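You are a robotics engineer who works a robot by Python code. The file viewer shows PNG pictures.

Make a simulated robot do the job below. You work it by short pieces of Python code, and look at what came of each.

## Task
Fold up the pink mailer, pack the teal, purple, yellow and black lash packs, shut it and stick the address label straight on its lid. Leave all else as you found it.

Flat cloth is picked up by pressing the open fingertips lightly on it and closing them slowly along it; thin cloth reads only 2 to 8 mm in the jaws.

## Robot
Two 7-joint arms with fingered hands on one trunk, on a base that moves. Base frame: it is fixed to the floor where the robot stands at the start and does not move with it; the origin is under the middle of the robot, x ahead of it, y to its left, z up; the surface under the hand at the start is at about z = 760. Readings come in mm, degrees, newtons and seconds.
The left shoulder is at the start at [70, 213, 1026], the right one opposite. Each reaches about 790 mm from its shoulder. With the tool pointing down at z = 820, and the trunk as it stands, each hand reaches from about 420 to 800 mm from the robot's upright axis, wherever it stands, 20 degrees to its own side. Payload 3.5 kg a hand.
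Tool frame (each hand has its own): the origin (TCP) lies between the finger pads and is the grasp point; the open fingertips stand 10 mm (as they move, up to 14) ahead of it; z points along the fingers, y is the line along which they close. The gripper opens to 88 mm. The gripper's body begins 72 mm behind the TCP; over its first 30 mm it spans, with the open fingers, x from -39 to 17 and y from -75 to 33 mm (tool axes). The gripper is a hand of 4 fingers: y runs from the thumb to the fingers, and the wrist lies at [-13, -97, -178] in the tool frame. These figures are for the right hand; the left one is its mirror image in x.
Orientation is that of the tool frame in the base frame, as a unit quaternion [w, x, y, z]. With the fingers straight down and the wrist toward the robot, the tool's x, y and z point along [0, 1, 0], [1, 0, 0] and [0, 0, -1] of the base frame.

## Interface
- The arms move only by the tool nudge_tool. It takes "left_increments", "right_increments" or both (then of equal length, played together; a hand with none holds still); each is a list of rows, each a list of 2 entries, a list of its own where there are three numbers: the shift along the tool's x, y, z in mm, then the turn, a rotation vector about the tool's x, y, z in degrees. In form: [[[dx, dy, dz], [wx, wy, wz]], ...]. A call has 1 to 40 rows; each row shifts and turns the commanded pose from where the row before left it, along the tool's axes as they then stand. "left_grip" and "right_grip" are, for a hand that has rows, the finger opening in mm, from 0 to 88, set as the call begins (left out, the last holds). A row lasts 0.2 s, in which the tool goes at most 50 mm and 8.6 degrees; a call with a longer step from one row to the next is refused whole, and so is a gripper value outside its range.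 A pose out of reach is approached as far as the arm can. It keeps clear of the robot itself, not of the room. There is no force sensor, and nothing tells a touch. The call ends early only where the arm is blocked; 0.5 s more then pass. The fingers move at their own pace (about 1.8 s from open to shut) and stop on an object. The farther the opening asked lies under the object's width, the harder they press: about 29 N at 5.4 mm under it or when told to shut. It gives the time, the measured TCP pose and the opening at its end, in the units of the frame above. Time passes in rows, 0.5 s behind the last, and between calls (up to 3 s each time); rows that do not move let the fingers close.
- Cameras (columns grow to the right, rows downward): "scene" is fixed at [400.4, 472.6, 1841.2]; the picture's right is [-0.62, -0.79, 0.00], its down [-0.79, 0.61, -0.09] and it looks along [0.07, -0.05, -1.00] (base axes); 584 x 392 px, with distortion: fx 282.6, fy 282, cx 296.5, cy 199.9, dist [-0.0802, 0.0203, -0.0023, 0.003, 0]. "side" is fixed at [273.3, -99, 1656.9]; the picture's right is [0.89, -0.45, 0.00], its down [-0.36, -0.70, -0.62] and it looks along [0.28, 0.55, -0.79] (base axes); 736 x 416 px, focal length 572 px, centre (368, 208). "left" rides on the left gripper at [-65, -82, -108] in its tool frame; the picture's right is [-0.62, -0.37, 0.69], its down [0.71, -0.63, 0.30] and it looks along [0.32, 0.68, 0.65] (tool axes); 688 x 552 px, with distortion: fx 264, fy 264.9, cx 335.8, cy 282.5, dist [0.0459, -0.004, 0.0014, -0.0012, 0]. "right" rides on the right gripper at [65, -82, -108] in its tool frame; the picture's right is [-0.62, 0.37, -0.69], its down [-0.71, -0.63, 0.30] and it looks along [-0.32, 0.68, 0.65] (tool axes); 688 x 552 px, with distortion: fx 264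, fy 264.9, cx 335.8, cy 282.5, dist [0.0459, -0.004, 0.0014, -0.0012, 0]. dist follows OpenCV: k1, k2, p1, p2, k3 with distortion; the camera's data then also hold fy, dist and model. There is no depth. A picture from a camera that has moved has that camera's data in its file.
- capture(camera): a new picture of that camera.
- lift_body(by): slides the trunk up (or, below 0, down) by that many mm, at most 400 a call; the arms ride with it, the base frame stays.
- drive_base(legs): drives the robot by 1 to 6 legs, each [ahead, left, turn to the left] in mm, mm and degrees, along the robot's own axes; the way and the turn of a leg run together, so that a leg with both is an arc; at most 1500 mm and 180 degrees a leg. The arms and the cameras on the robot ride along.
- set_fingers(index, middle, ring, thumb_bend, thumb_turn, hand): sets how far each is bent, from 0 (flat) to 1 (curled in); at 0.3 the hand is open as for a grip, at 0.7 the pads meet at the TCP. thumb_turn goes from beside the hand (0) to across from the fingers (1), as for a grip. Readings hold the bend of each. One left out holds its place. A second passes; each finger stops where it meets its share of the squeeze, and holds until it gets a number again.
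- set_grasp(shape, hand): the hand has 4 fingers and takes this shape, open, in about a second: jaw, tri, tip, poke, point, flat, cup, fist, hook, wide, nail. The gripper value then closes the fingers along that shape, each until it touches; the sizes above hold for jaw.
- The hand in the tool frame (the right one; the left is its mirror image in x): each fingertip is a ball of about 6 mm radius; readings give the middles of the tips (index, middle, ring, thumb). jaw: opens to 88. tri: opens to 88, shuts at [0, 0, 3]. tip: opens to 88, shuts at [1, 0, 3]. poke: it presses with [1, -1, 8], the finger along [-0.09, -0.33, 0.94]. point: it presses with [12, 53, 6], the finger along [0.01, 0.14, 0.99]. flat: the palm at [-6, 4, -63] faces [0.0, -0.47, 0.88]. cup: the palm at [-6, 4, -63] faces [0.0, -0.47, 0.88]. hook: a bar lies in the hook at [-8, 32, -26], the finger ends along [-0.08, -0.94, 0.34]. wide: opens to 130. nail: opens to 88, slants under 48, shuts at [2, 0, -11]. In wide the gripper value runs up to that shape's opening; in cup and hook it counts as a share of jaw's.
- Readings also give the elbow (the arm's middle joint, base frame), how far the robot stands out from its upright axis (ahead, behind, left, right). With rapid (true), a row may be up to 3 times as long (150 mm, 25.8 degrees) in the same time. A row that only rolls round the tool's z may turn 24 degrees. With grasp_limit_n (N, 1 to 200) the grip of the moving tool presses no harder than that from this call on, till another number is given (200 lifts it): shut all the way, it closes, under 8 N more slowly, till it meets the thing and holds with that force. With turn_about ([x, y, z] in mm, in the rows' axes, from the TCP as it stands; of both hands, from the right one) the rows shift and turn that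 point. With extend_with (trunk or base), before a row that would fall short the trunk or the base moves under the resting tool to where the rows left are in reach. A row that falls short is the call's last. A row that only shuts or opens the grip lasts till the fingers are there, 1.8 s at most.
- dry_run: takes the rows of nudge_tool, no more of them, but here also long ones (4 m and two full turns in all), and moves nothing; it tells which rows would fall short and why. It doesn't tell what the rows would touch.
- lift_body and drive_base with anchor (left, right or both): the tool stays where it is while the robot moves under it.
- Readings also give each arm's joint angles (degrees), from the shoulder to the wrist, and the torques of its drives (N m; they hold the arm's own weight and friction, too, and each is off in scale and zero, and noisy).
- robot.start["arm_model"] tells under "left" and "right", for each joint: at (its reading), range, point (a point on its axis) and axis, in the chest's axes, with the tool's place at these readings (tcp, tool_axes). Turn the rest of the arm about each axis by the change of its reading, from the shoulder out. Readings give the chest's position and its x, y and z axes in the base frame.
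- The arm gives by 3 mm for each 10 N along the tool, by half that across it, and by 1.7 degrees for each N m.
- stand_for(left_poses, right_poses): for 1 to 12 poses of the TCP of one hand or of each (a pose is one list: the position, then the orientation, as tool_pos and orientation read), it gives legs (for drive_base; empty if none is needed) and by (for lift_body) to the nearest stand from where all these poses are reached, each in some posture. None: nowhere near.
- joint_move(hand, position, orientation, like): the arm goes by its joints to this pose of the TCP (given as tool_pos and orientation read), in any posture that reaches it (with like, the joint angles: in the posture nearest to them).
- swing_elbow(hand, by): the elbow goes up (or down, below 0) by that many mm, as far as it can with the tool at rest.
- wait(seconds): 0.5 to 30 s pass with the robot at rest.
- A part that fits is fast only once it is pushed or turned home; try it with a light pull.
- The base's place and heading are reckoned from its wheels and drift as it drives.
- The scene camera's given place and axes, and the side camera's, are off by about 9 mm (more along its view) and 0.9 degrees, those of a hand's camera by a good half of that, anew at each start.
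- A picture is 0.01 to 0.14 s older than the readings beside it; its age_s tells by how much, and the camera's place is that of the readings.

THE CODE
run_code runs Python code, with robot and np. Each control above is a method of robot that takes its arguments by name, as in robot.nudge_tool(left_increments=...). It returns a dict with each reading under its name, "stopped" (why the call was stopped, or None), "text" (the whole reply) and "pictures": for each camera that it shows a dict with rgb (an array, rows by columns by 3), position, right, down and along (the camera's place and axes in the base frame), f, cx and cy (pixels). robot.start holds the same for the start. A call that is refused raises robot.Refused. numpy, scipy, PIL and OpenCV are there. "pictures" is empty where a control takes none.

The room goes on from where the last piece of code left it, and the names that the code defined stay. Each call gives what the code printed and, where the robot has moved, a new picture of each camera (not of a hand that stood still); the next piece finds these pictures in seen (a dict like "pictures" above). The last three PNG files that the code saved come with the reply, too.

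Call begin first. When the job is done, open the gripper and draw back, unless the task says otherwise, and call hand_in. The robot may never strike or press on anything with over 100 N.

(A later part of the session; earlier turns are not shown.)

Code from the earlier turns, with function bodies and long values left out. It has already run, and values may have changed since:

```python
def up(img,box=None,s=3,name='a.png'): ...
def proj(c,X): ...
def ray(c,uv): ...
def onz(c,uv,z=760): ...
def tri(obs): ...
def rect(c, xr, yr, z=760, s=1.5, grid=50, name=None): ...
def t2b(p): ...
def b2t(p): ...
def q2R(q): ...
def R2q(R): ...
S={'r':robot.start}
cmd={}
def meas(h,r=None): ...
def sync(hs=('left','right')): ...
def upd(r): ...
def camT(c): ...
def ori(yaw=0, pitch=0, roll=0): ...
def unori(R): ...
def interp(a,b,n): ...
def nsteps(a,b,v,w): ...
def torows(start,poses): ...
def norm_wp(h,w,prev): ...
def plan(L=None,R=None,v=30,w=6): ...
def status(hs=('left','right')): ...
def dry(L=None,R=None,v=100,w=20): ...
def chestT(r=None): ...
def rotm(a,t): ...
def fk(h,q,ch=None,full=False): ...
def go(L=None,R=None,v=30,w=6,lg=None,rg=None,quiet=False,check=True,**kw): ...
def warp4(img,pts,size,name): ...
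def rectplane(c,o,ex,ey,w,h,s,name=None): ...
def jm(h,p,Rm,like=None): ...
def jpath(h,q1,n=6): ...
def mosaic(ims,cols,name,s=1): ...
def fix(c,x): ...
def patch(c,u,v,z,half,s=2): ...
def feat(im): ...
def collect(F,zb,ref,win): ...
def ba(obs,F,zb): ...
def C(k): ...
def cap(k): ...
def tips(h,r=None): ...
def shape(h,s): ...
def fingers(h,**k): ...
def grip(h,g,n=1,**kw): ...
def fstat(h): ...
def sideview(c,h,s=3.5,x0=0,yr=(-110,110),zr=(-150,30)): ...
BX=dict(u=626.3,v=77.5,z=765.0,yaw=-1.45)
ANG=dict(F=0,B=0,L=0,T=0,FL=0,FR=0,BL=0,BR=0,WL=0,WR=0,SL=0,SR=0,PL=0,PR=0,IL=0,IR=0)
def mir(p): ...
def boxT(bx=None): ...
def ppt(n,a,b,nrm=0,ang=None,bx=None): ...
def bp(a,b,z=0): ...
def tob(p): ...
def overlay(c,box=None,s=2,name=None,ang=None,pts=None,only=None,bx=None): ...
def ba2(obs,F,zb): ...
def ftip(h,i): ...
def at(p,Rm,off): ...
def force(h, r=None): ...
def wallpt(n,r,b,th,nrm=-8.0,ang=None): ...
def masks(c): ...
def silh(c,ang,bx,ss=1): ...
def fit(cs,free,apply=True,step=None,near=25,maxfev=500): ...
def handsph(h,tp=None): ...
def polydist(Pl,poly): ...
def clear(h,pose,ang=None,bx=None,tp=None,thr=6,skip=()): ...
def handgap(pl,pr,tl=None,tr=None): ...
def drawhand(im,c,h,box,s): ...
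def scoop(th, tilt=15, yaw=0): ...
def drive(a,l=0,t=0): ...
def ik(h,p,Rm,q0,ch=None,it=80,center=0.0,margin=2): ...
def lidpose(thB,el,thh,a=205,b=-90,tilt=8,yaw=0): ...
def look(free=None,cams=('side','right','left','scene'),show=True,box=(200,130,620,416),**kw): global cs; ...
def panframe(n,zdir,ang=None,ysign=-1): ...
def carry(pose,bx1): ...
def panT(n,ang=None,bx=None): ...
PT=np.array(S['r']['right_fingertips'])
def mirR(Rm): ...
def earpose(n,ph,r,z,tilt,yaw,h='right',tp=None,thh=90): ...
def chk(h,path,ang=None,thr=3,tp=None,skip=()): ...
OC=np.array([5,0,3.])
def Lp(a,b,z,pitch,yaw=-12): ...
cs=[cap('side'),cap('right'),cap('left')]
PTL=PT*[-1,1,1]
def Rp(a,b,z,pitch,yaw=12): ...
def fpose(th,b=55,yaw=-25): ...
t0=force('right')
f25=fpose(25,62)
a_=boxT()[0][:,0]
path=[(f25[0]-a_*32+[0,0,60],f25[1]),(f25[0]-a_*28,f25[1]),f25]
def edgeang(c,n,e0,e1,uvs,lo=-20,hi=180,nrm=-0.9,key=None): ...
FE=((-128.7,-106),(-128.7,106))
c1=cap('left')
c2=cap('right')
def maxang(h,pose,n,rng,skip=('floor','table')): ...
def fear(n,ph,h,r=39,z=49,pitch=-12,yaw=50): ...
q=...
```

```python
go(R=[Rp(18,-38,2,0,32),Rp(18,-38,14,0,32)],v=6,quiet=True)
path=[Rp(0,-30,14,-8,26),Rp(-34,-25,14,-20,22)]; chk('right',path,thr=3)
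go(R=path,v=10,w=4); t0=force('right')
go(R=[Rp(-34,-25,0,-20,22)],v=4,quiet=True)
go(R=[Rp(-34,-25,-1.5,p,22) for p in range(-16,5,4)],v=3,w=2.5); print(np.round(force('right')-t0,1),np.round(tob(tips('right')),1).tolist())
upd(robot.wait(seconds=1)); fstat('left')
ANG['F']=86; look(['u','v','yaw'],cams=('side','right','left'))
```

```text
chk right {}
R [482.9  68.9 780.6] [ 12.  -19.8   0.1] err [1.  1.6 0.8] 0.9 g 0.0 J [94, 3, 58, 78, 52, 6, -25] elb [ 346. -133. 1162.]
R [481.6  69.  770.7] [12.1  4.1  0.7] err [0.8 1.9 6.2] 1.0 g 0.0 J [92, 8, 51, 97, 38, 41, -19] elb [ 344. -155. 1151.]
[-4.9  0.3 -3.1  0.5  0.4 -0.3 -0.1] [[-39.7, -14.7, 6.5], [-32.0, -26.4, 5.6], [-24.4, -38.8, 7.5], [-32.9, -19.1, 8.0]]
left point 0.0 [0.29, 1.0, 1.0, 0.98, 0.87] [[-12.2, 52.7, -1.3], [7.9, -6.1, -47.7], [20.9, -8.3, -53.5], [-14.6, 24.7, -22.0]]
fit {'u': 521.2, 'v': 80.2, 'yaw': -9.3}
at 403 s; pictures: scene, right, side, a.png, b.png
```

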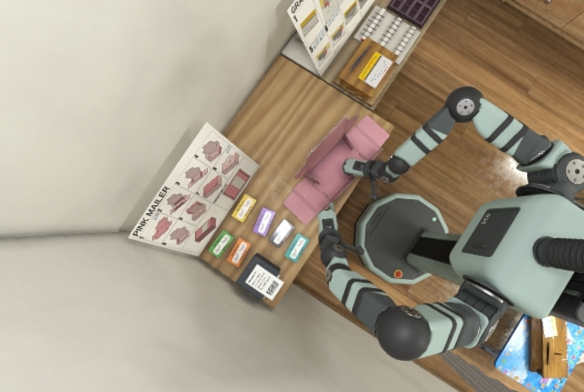

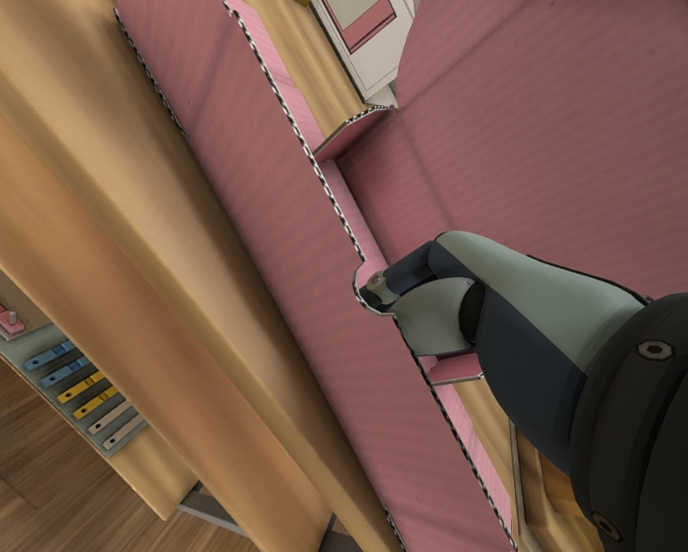

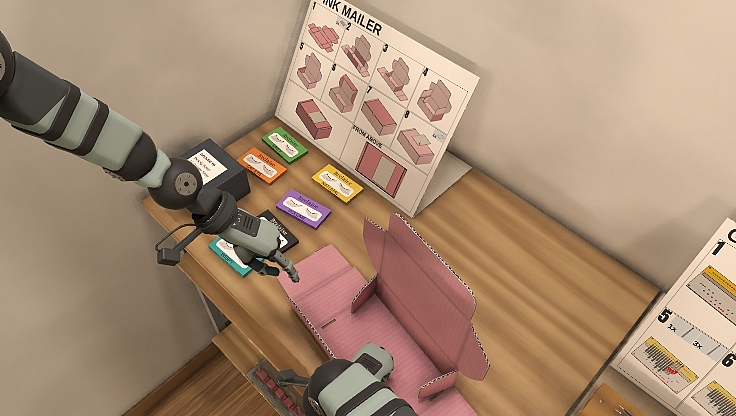

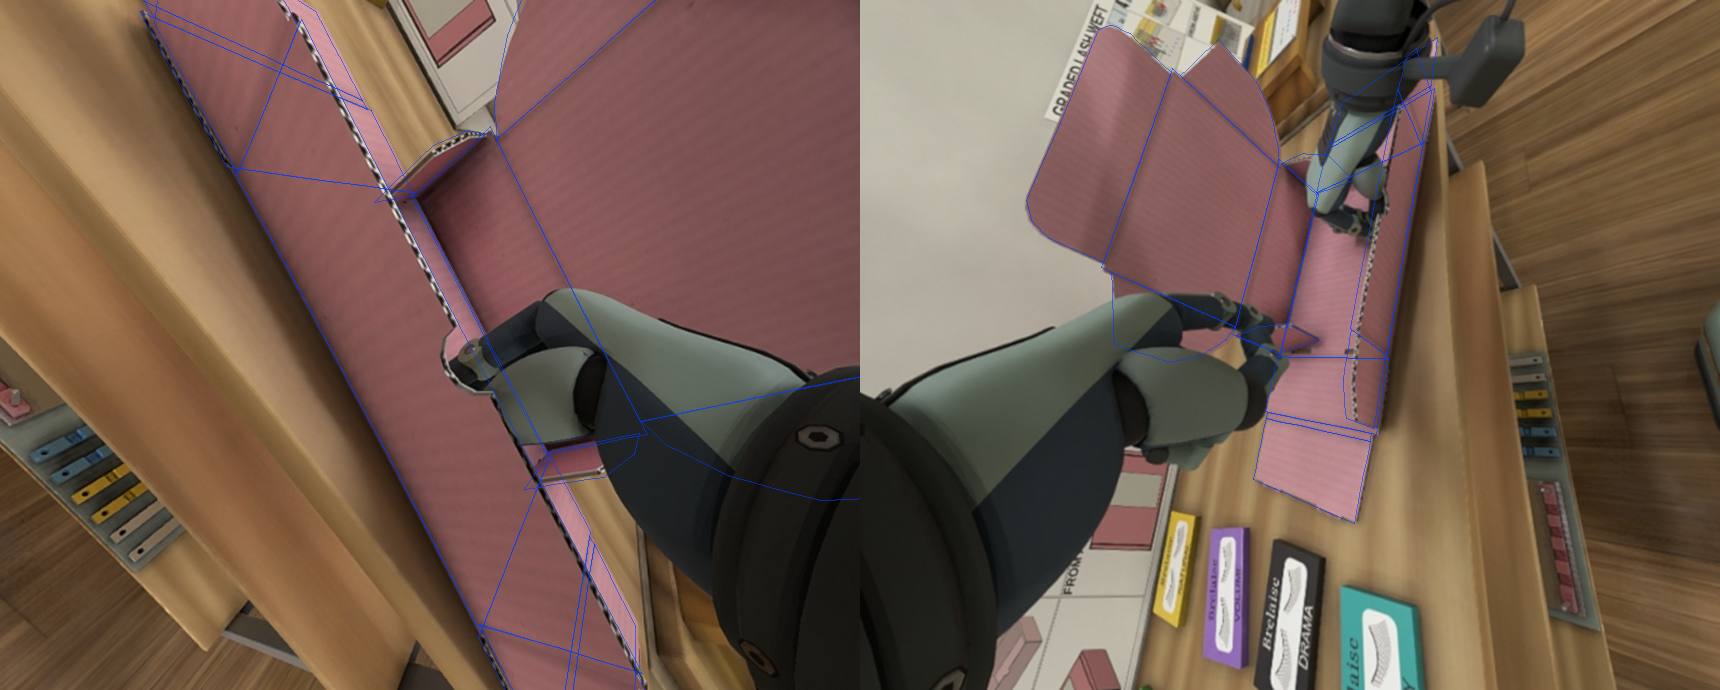

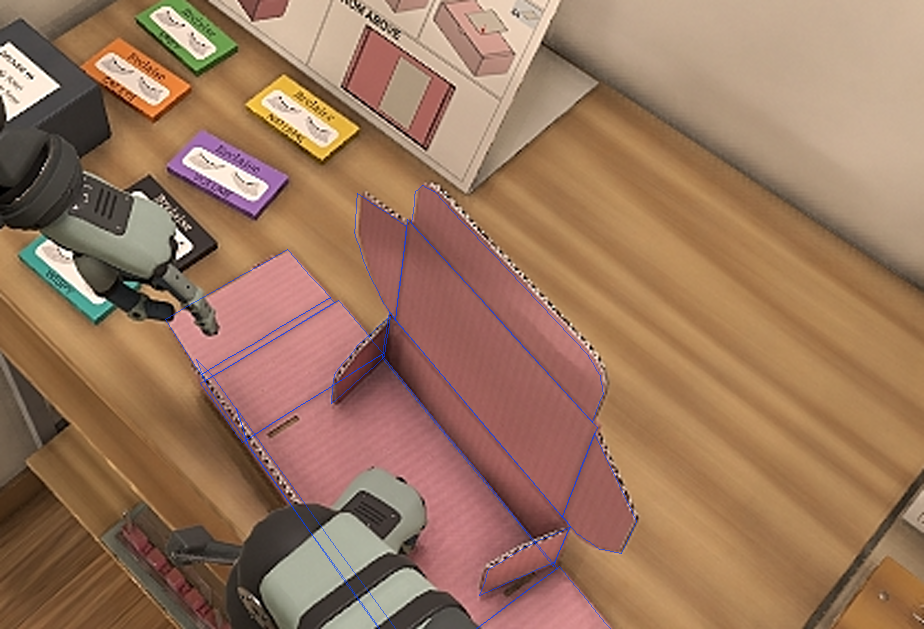

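```python
ANG['F']=84.5
f0=fear('FL',-25,'left',pitch=-5)[0]
path=[(f0[0]+[0,0,45],f0[1]),f0]; chk('left',path,thr=4,tp=PTL)
go(L=path,v=15,quiet=True)
go(L=[fear('FL',ph,'left',pitch=-5)[0] for ph in range(-10,61,10)],v=5); c1=cap('left')
go(L=[fear('FL',ph,'left',pitch=-5)[0] for ph in list(range(70,131,10))+[136]],v=5); upd(robot.wait(seconds=2)); c2=cap('left')
go(L=[fear('FL',ph,'left',pitch=-5)[0] for ph in range(120,69,-10)],v=7,quiet=True)
go(L=[cmd['left'][0]+[0,10,45]],v=12,quiet=True)
ANG['FL']=100; look(['u','v','yaw'],cams=('side','right','left'))
mosaic([overlay(c1,(200,100,560,400),2.4,ang=dict(FL=62)),overlay(c2,(200,100,560,400),2.4,ang=dict(FL=137))],2,'c.png')
```

```text
chk left {}
L [485.7 267.1 819.5] [-59.4  -4.9  -0.3] err [-0.2  0.3  0.8] 0.3 g 0.0 J [117, 16, -1, 95, -25, -11, -68] elb [ 315.  367. 1257.]
L [479.2 218.1 821.3] [-59.1  -5.1  -0.2] err [-0.6 -0.3  2.4] 0.3 g 80.8 J [118, 10, 3, 98, -22, -6, -63] elb [ 321.  336. 1266.]
fit {'u': 521.7, 'v': 80.6, 'yaw': -9.5}
at 417 s; pictures: scene, left, side, a.png, b.png, c.png
```

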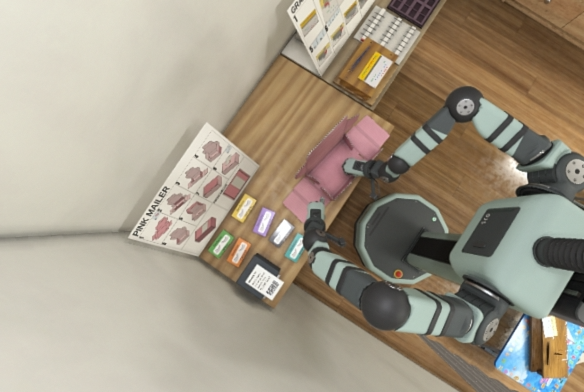

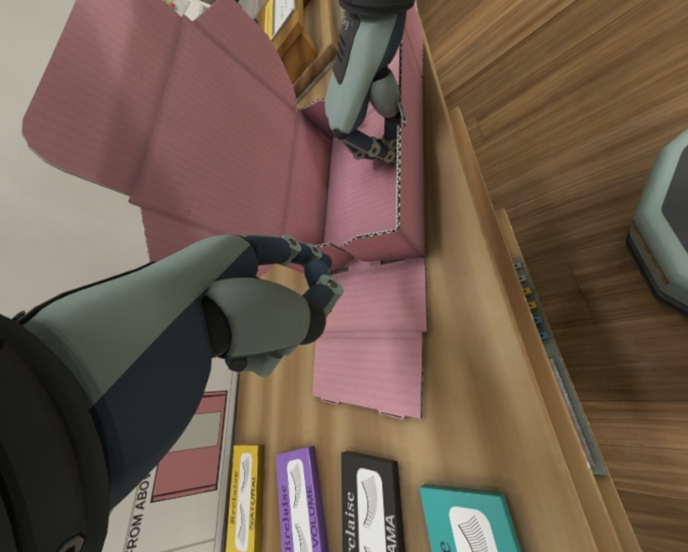

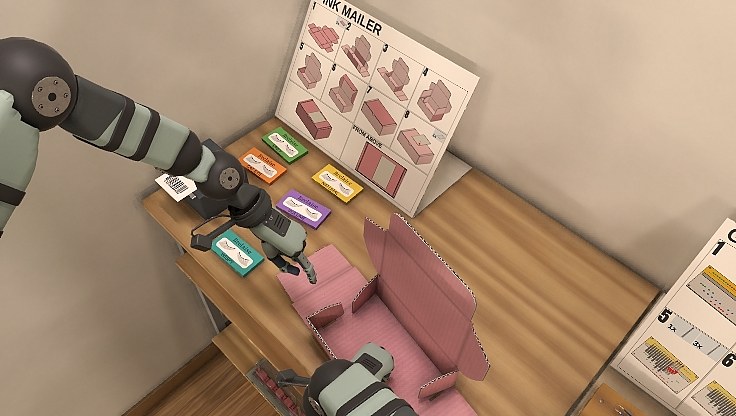

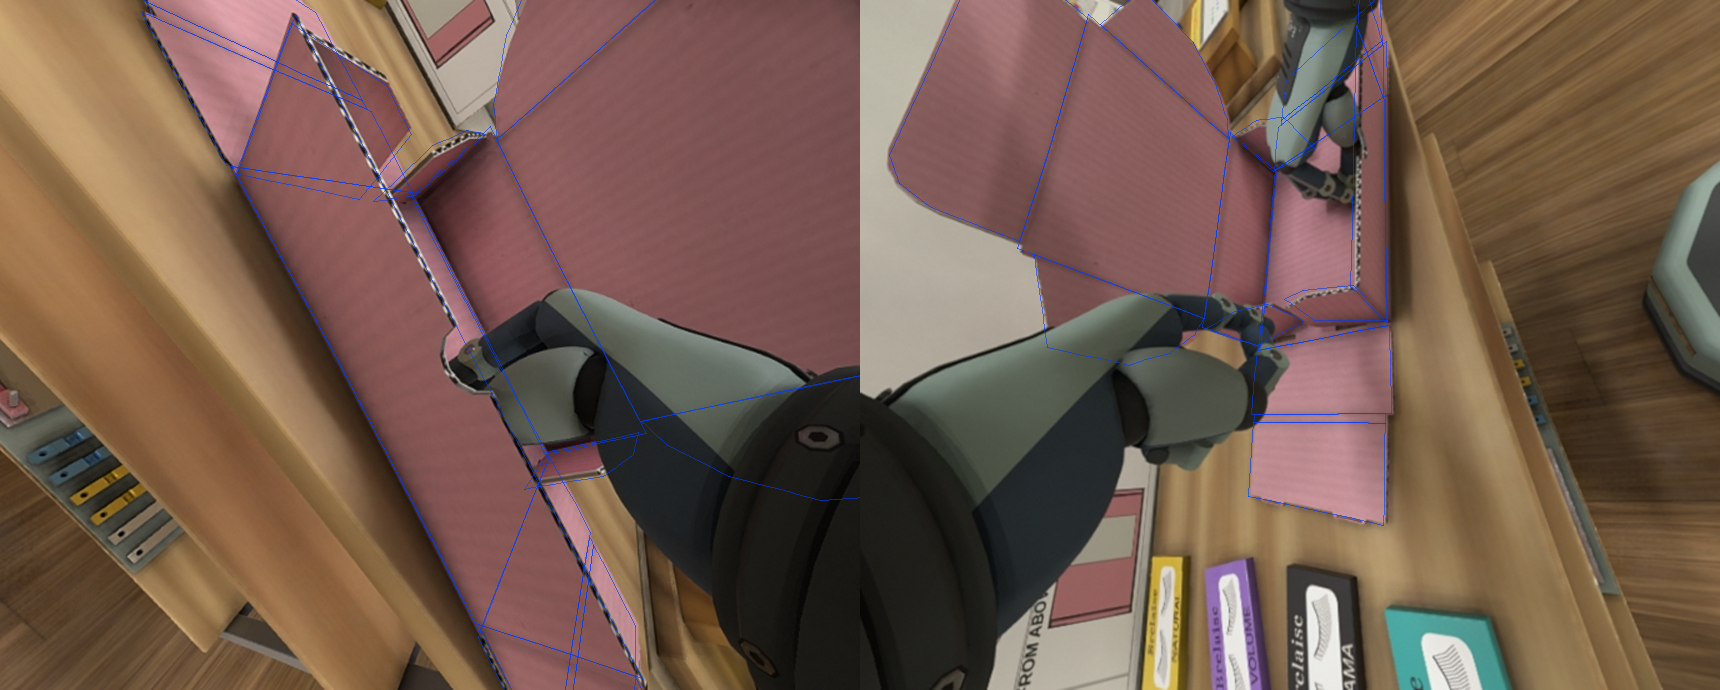

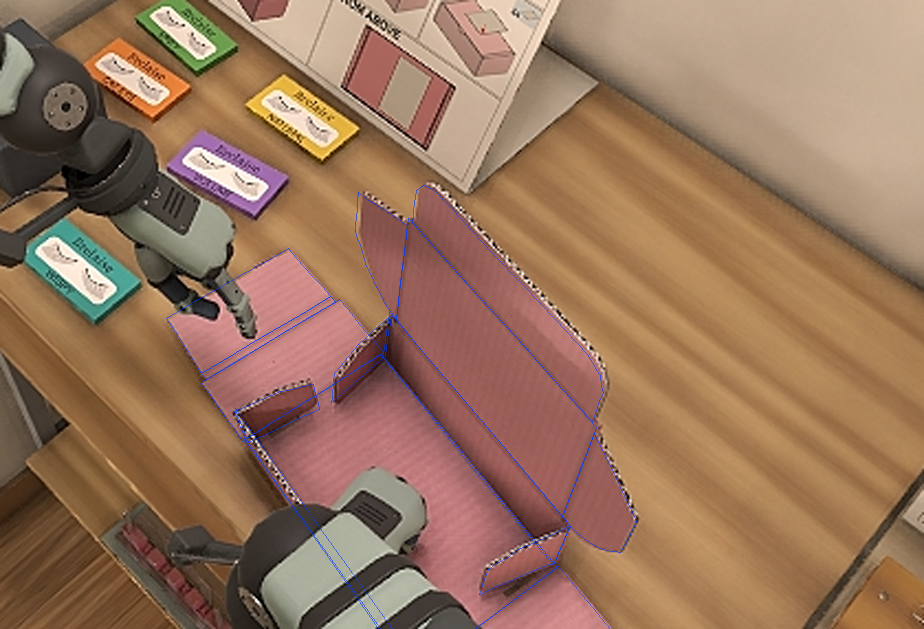

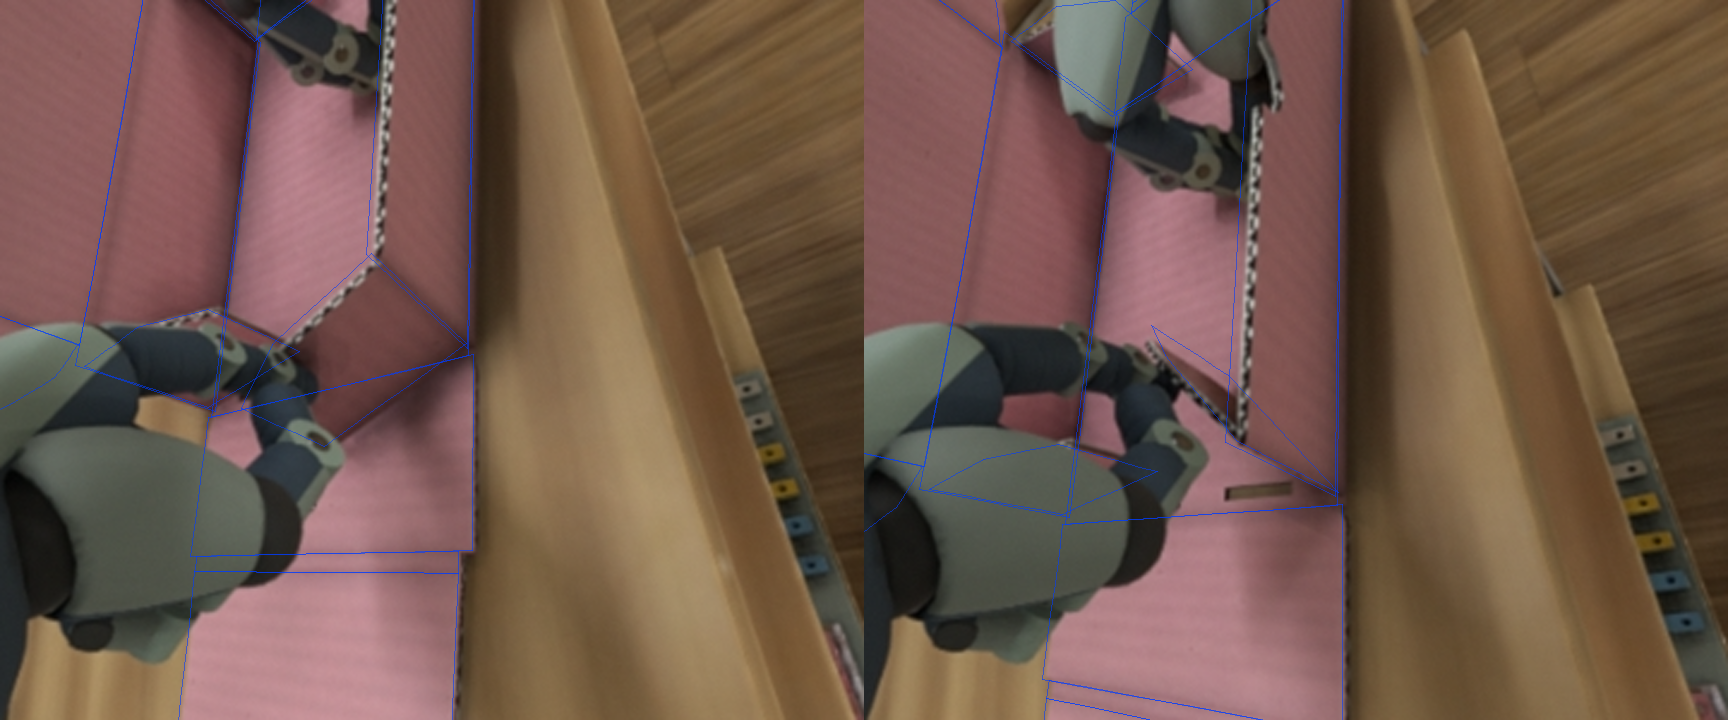

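```python
ANG['FL']=98
go(L=[cmd['left'][0]+[0,15,45]],R=[Rp(-34,-25,0,-6,22),Rp(-30,-25,14,-8,22),Rp(-20,-35,90,-5,25),([470,-110,910],ori(40,-5))],v=15,w=4)
shape('left','jaw'); grip('left',0); shape('right','point'); upd(robot.wait(seconds=1)); fstat('left'); fstat('right')
look(['u','v','yaw','F','B'],cams=('side','right','left'))
```

```text
L [489.4 285.8 909.9] [-59.3  -5.1  -0.4] err [0.5 0.2 0.8] 0.4 g 80.8 J [133, 17, -5, 100, -24, -20, -65] elb [ 275.  373. 1325.]
R [ 467.8 -110.3  909.3] [39.2 -5.   0.4] err [-2.2 -0.3 -0.7] 0.9 g 0.0 J [118, 50, 50, 114, 37, 2, -68] elb [ 241. -353. 1238.]
left jaw 0.3 [0.73, 0.75, 0.71, 0.72, 1.0] [[-5.8, -2.1, 0.2], [9.3, -6.1, -0.9], [23.2, 2.1, -0.3], [0.7, 16.0, -6.0]]
right point 0.0 [0.29, 1.0, 1.0, 0.99, 0.87] [[11.5, 50.2, 1.5], [-8.4, -6.0, -48.3], [-20.5, -8.3, -51.9], [15.2, 26.2, -22.3]]
fit {'u': 521.9, 'v': 80.3, 'yaw': -9.4, 'F': 86.5, 'B': 84.5}
at 432 s; pictures: scene, right, left, side, a.png, b.png
```

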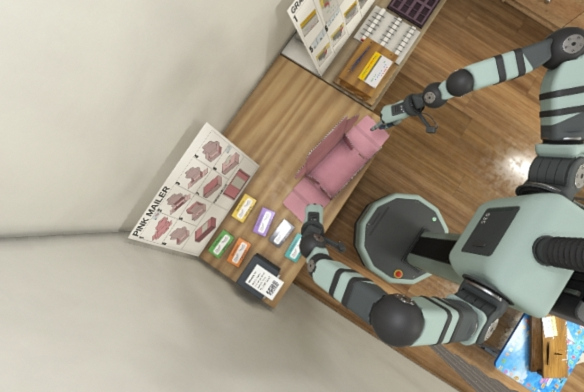

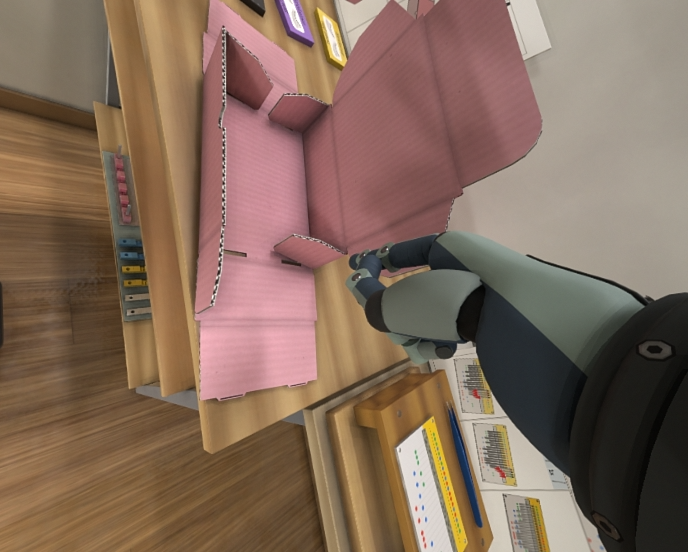

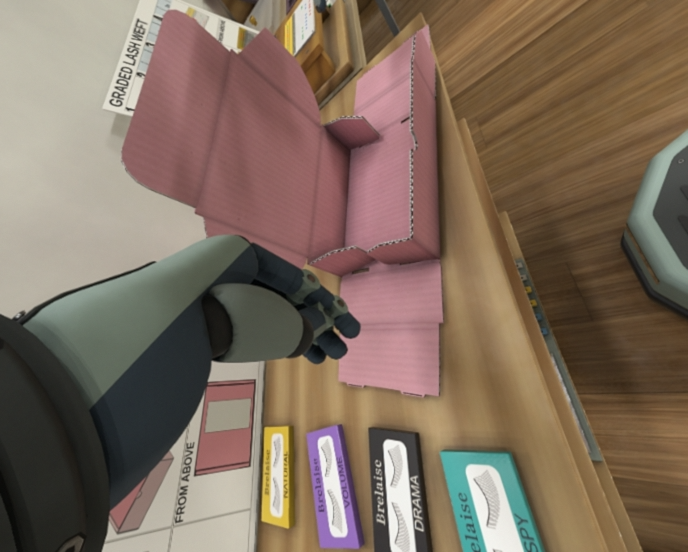

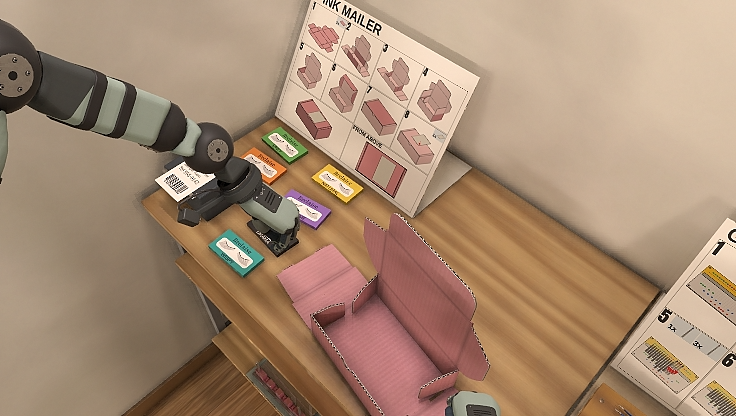

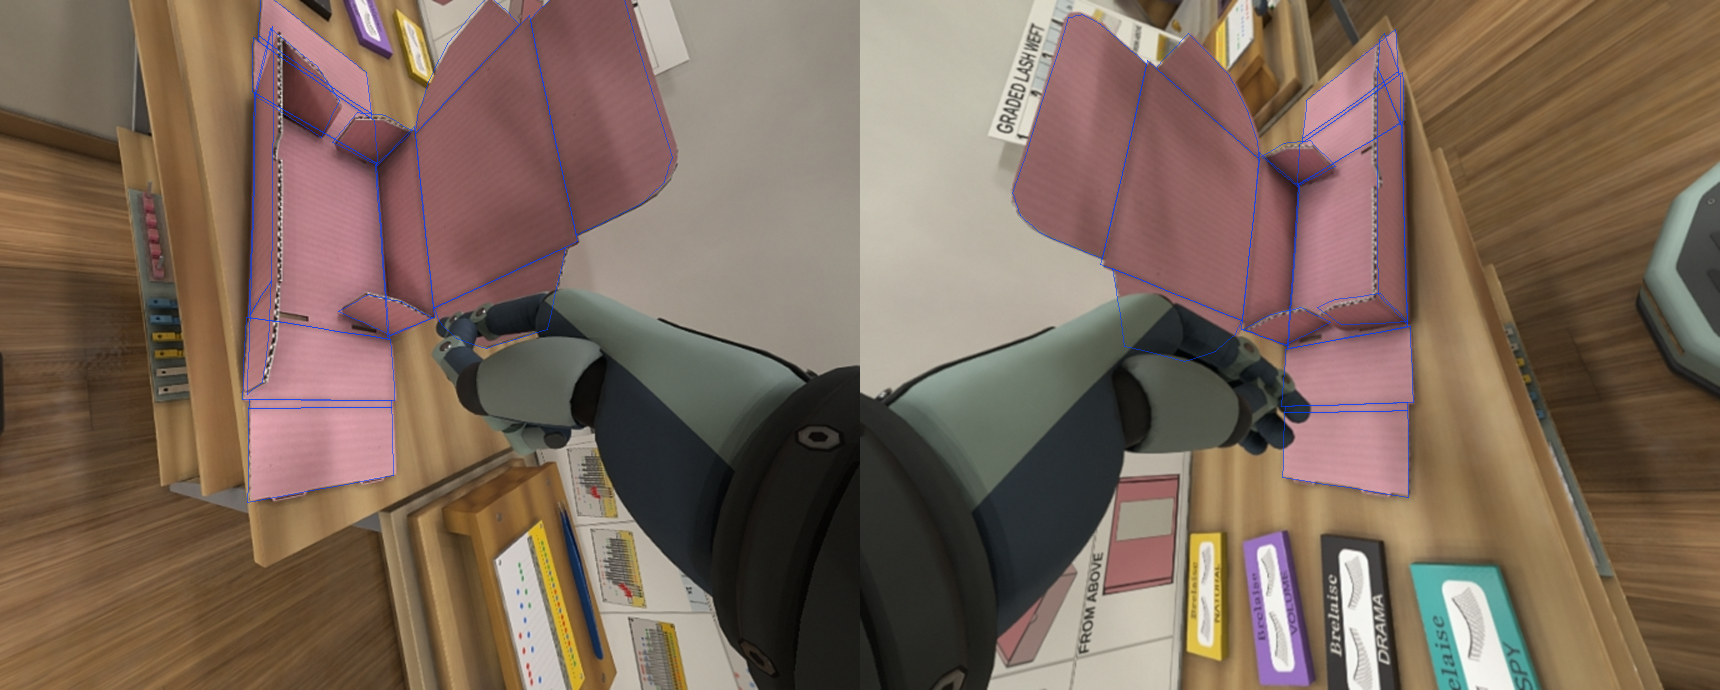

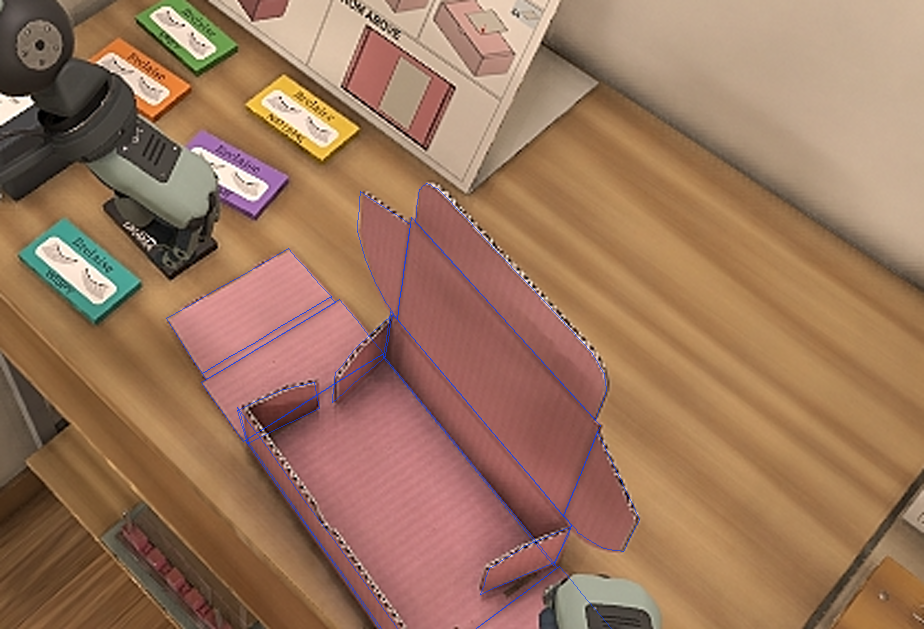

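```python
ANG['F']=89.5
grip('left',60); upd(robot.wait(seconds=.5)); grip('left',0); fstat('left')
def Lp(a,b,z,pitch,yaw=12): return at(bp(a,b,z),ori(BX['yaw']-yaw,pitch),OC)
path=[Lp(-20,30,110,-8,22),Lp(-28,25,14,-10,22),Lp(-34,25,12,-10,22)]; chk('left',path,thr=3)
go(L=path,v=18); t0=force('left')
go(L=[Lp(-34,25,0,-10,22)]+[Lp(-34,25,-1.5,p,22) for p in (-6,-2,2)],v=3,w=2.5); print(np.round(force('left')-t0,1),np.round(tob(tips('left')),1).tolist())
ANG['F']=85.5
PT[0]=[11.4,52,0.5]
f0=fear('FR',-25,'right',pitch=-5)[0]
path=[(f0[0]+[0,0,45],f0[1]),f0]; chk('right',path,thr=4,tp=PT)
go(R=path,v=15)
go(R=[fear('FR',ph,'right',pitch=-5)[0] for ph in range(-10,61,10)],v=5)
ANG['FR']=60; look(['u','v','yaw'],cams=('side','right','left'))
```

```text
left jaw 0.0 [0.73, 0.74, 0.53, 0.73, 1.0] [[-5.3, -3.1, 0.6], [9.1, -3.2, -1.7], [22.5, 25.0, 0.4], [0.8, 7.0, -1.0]]
chk left {}
L [488.6 104.8 780.3] [-31.4 -10.   -0.1] err [-1.6 -1.1  2.3] 0.1 g 0.0 J [112, -10, 15, 92, 1, 6, -19] elb [ 328.  224. 1237.]
L [490.2 103.8 770.3] [-31.4   1.7  -0.2] err [ 0.5 -2.5  5.8] 0.3 g 0.0 J [109, -7, 13, 98, -6, 25, -24] elb [ 335.  238. 1224.]
[-5.  -0.6 -0.7  1.2  0.2 -0.5 -0.1] [[-42.0, 15.1, 7.0], [-34.6, 28.3, 10.1], [-24.3, 39.5, 7.4], [-23.3, 14.9, 11.2]]
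chk right {}
R [376.3 -80.3 816.5] [39.8 -4.8  0.5] err [-0.1  3.3  2.4] 1.0 g 0.0 J [104, 50, 45, 127, 26, 26, -70] elb [ 253. -354. 1187.]
R [428.2 -84.5 818.4] [39.8 -4.7  0.5] err [-1.5  1.   0.1] 1.1 g 80.5 J [104, 47, 48, 117, 26, 17, -71] elb [ 266. -344. 1189.]
fit {'u': 520.5, 'v': 82.1, 'yaw': -7.8}
at 453 s; pictures: scene, right, left, side, a.png, b.png
```

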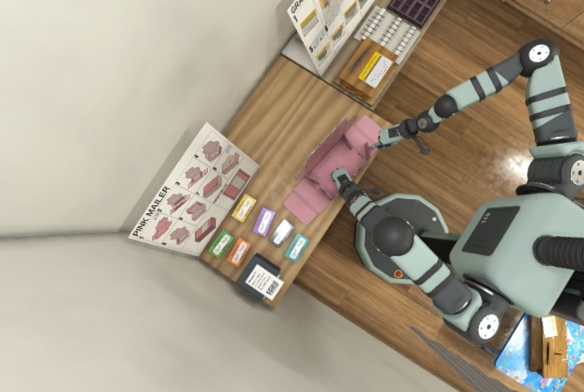

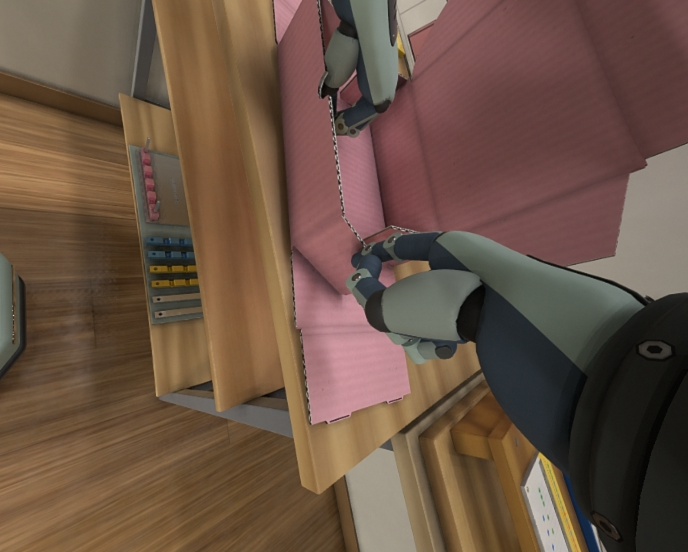

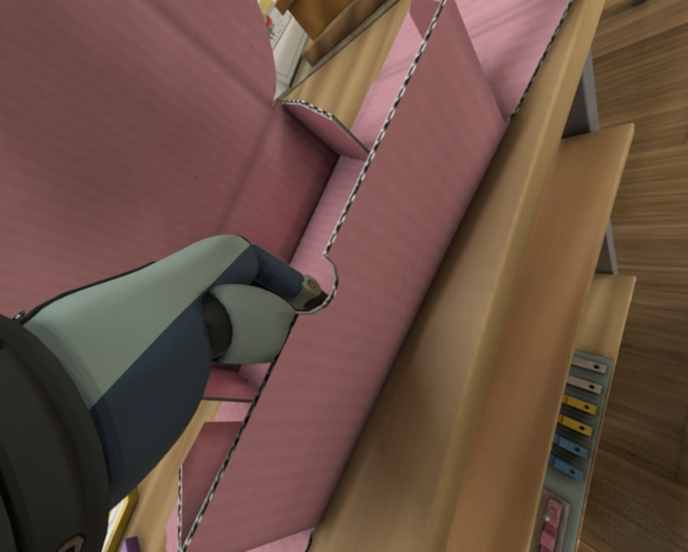

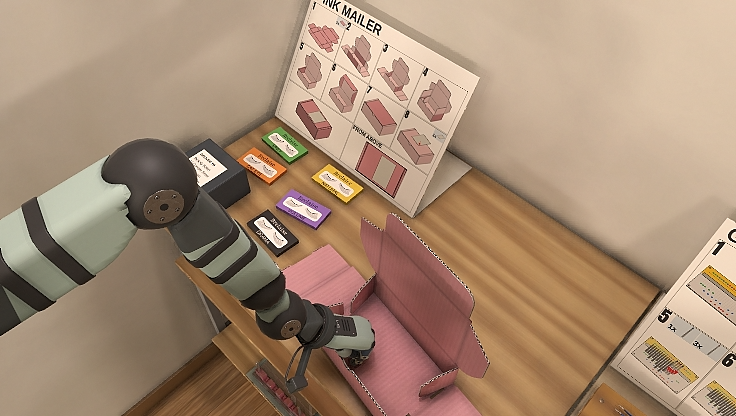

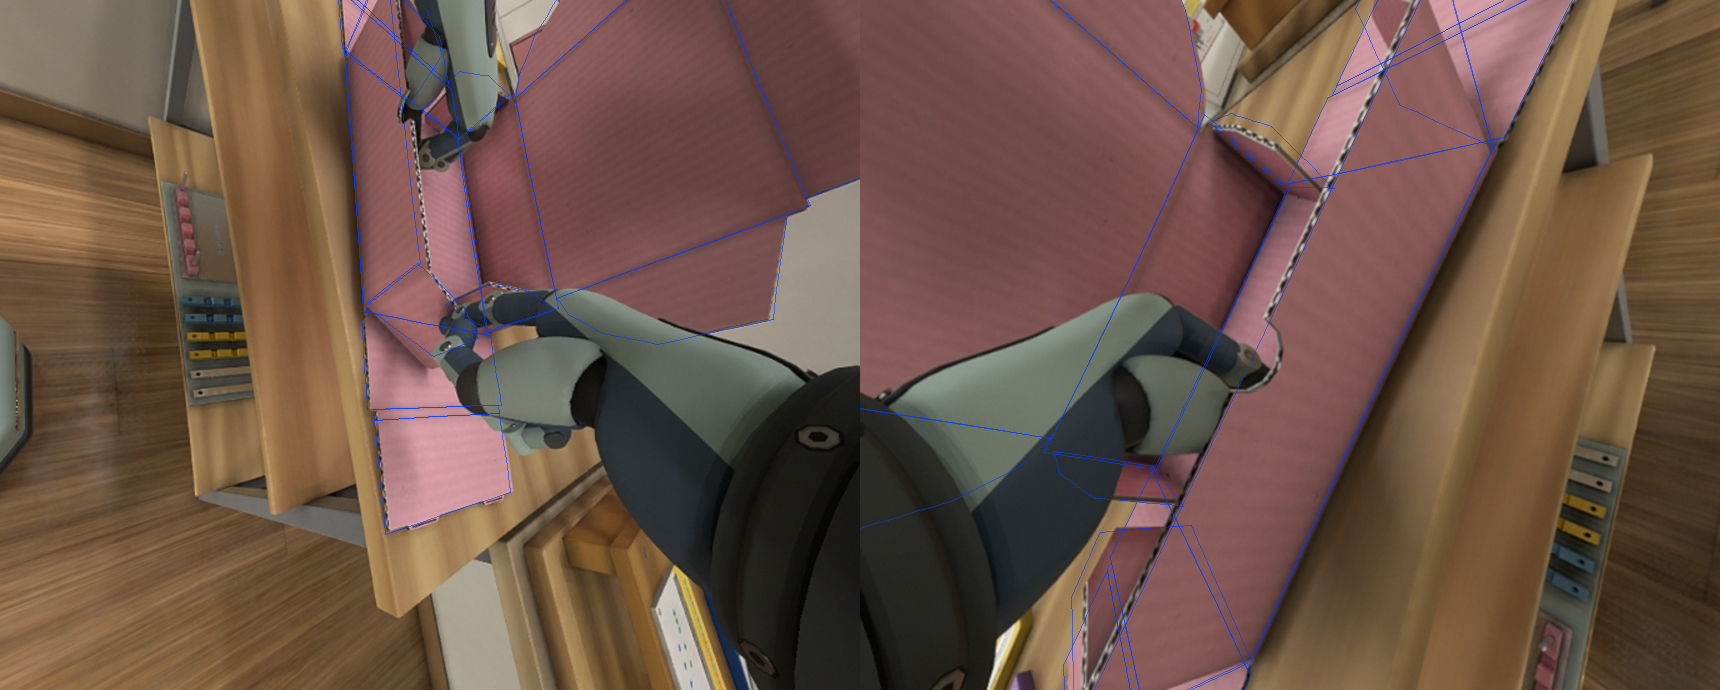

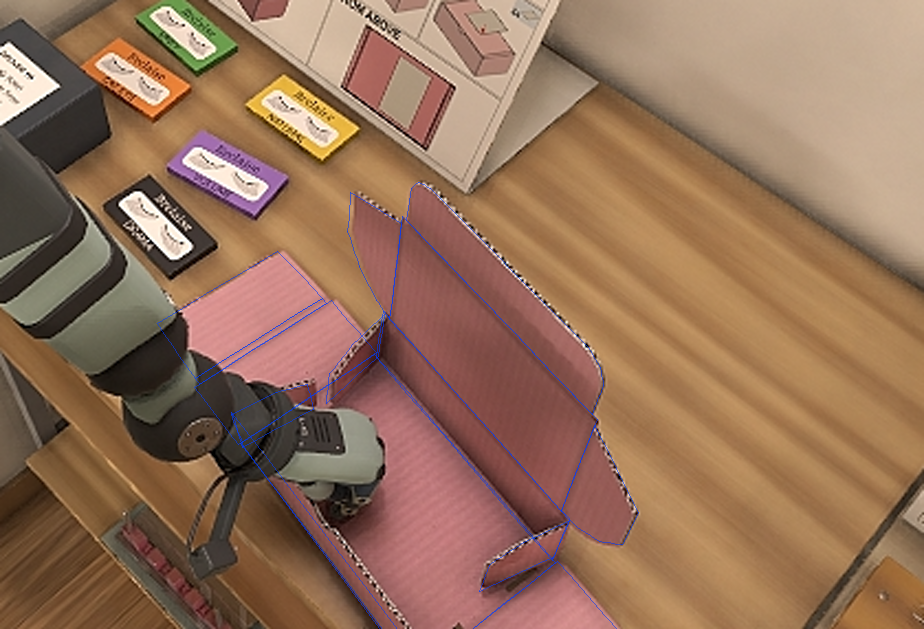

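```python
ANG['F']=87
go(R=[fear('FR',ph,'right',pitch=-5)[0] for ph in list(range(70,131,10))+[137]],v=5); upd(robot.wait(seconds=2))
go(R=[fear('FR',ph,'right',pitch=-5)[0] for ph in range(120,69,-10)],v=7,quiet=True)
go(R=[cmd['right'][0]+[0,-10,45],cmd['right'][0]+[0,-50,90]],v=15,quiet=True)
go(L=[Lp(-34,25,0,-4,22),Lp(-30,25,14,-6,22),Lp(-20,35,100,-5,25),([470,230,900],ori(-45,-5))],v=15,w=4)
ANG['FR']=98; look(['u','v','yaw','F','B'],cams=('side','right','left'))
rect(cs[1],(390,640),(-200,360),763,2.2,name='c.png')
```

```text
R [441.  -36.6 819.2] [41.4 -4.7  0.4] err [-1.4  1.   1.6] 1.0 g 80.5 J [103, 37, 50, 113, 28, 18, -65] elb [ 296. -303. 1190.]
L [469.5 228.7 899.7] [-45.2  -5.3   0.1] err [-0.5 -1.3 -0.3] 0.4 g 0.0 J [135, 10, 1, 112, -17, -2, -49] elb [ 275.  336. 1341.]
fit {'u': 522.1, 'v': 81.1, 'yaw': -8.3, 'F': 91.8, 'B': 85.4}
at 467 s; pictures: scene, right, left, side, a.png, b.png, c.png
```

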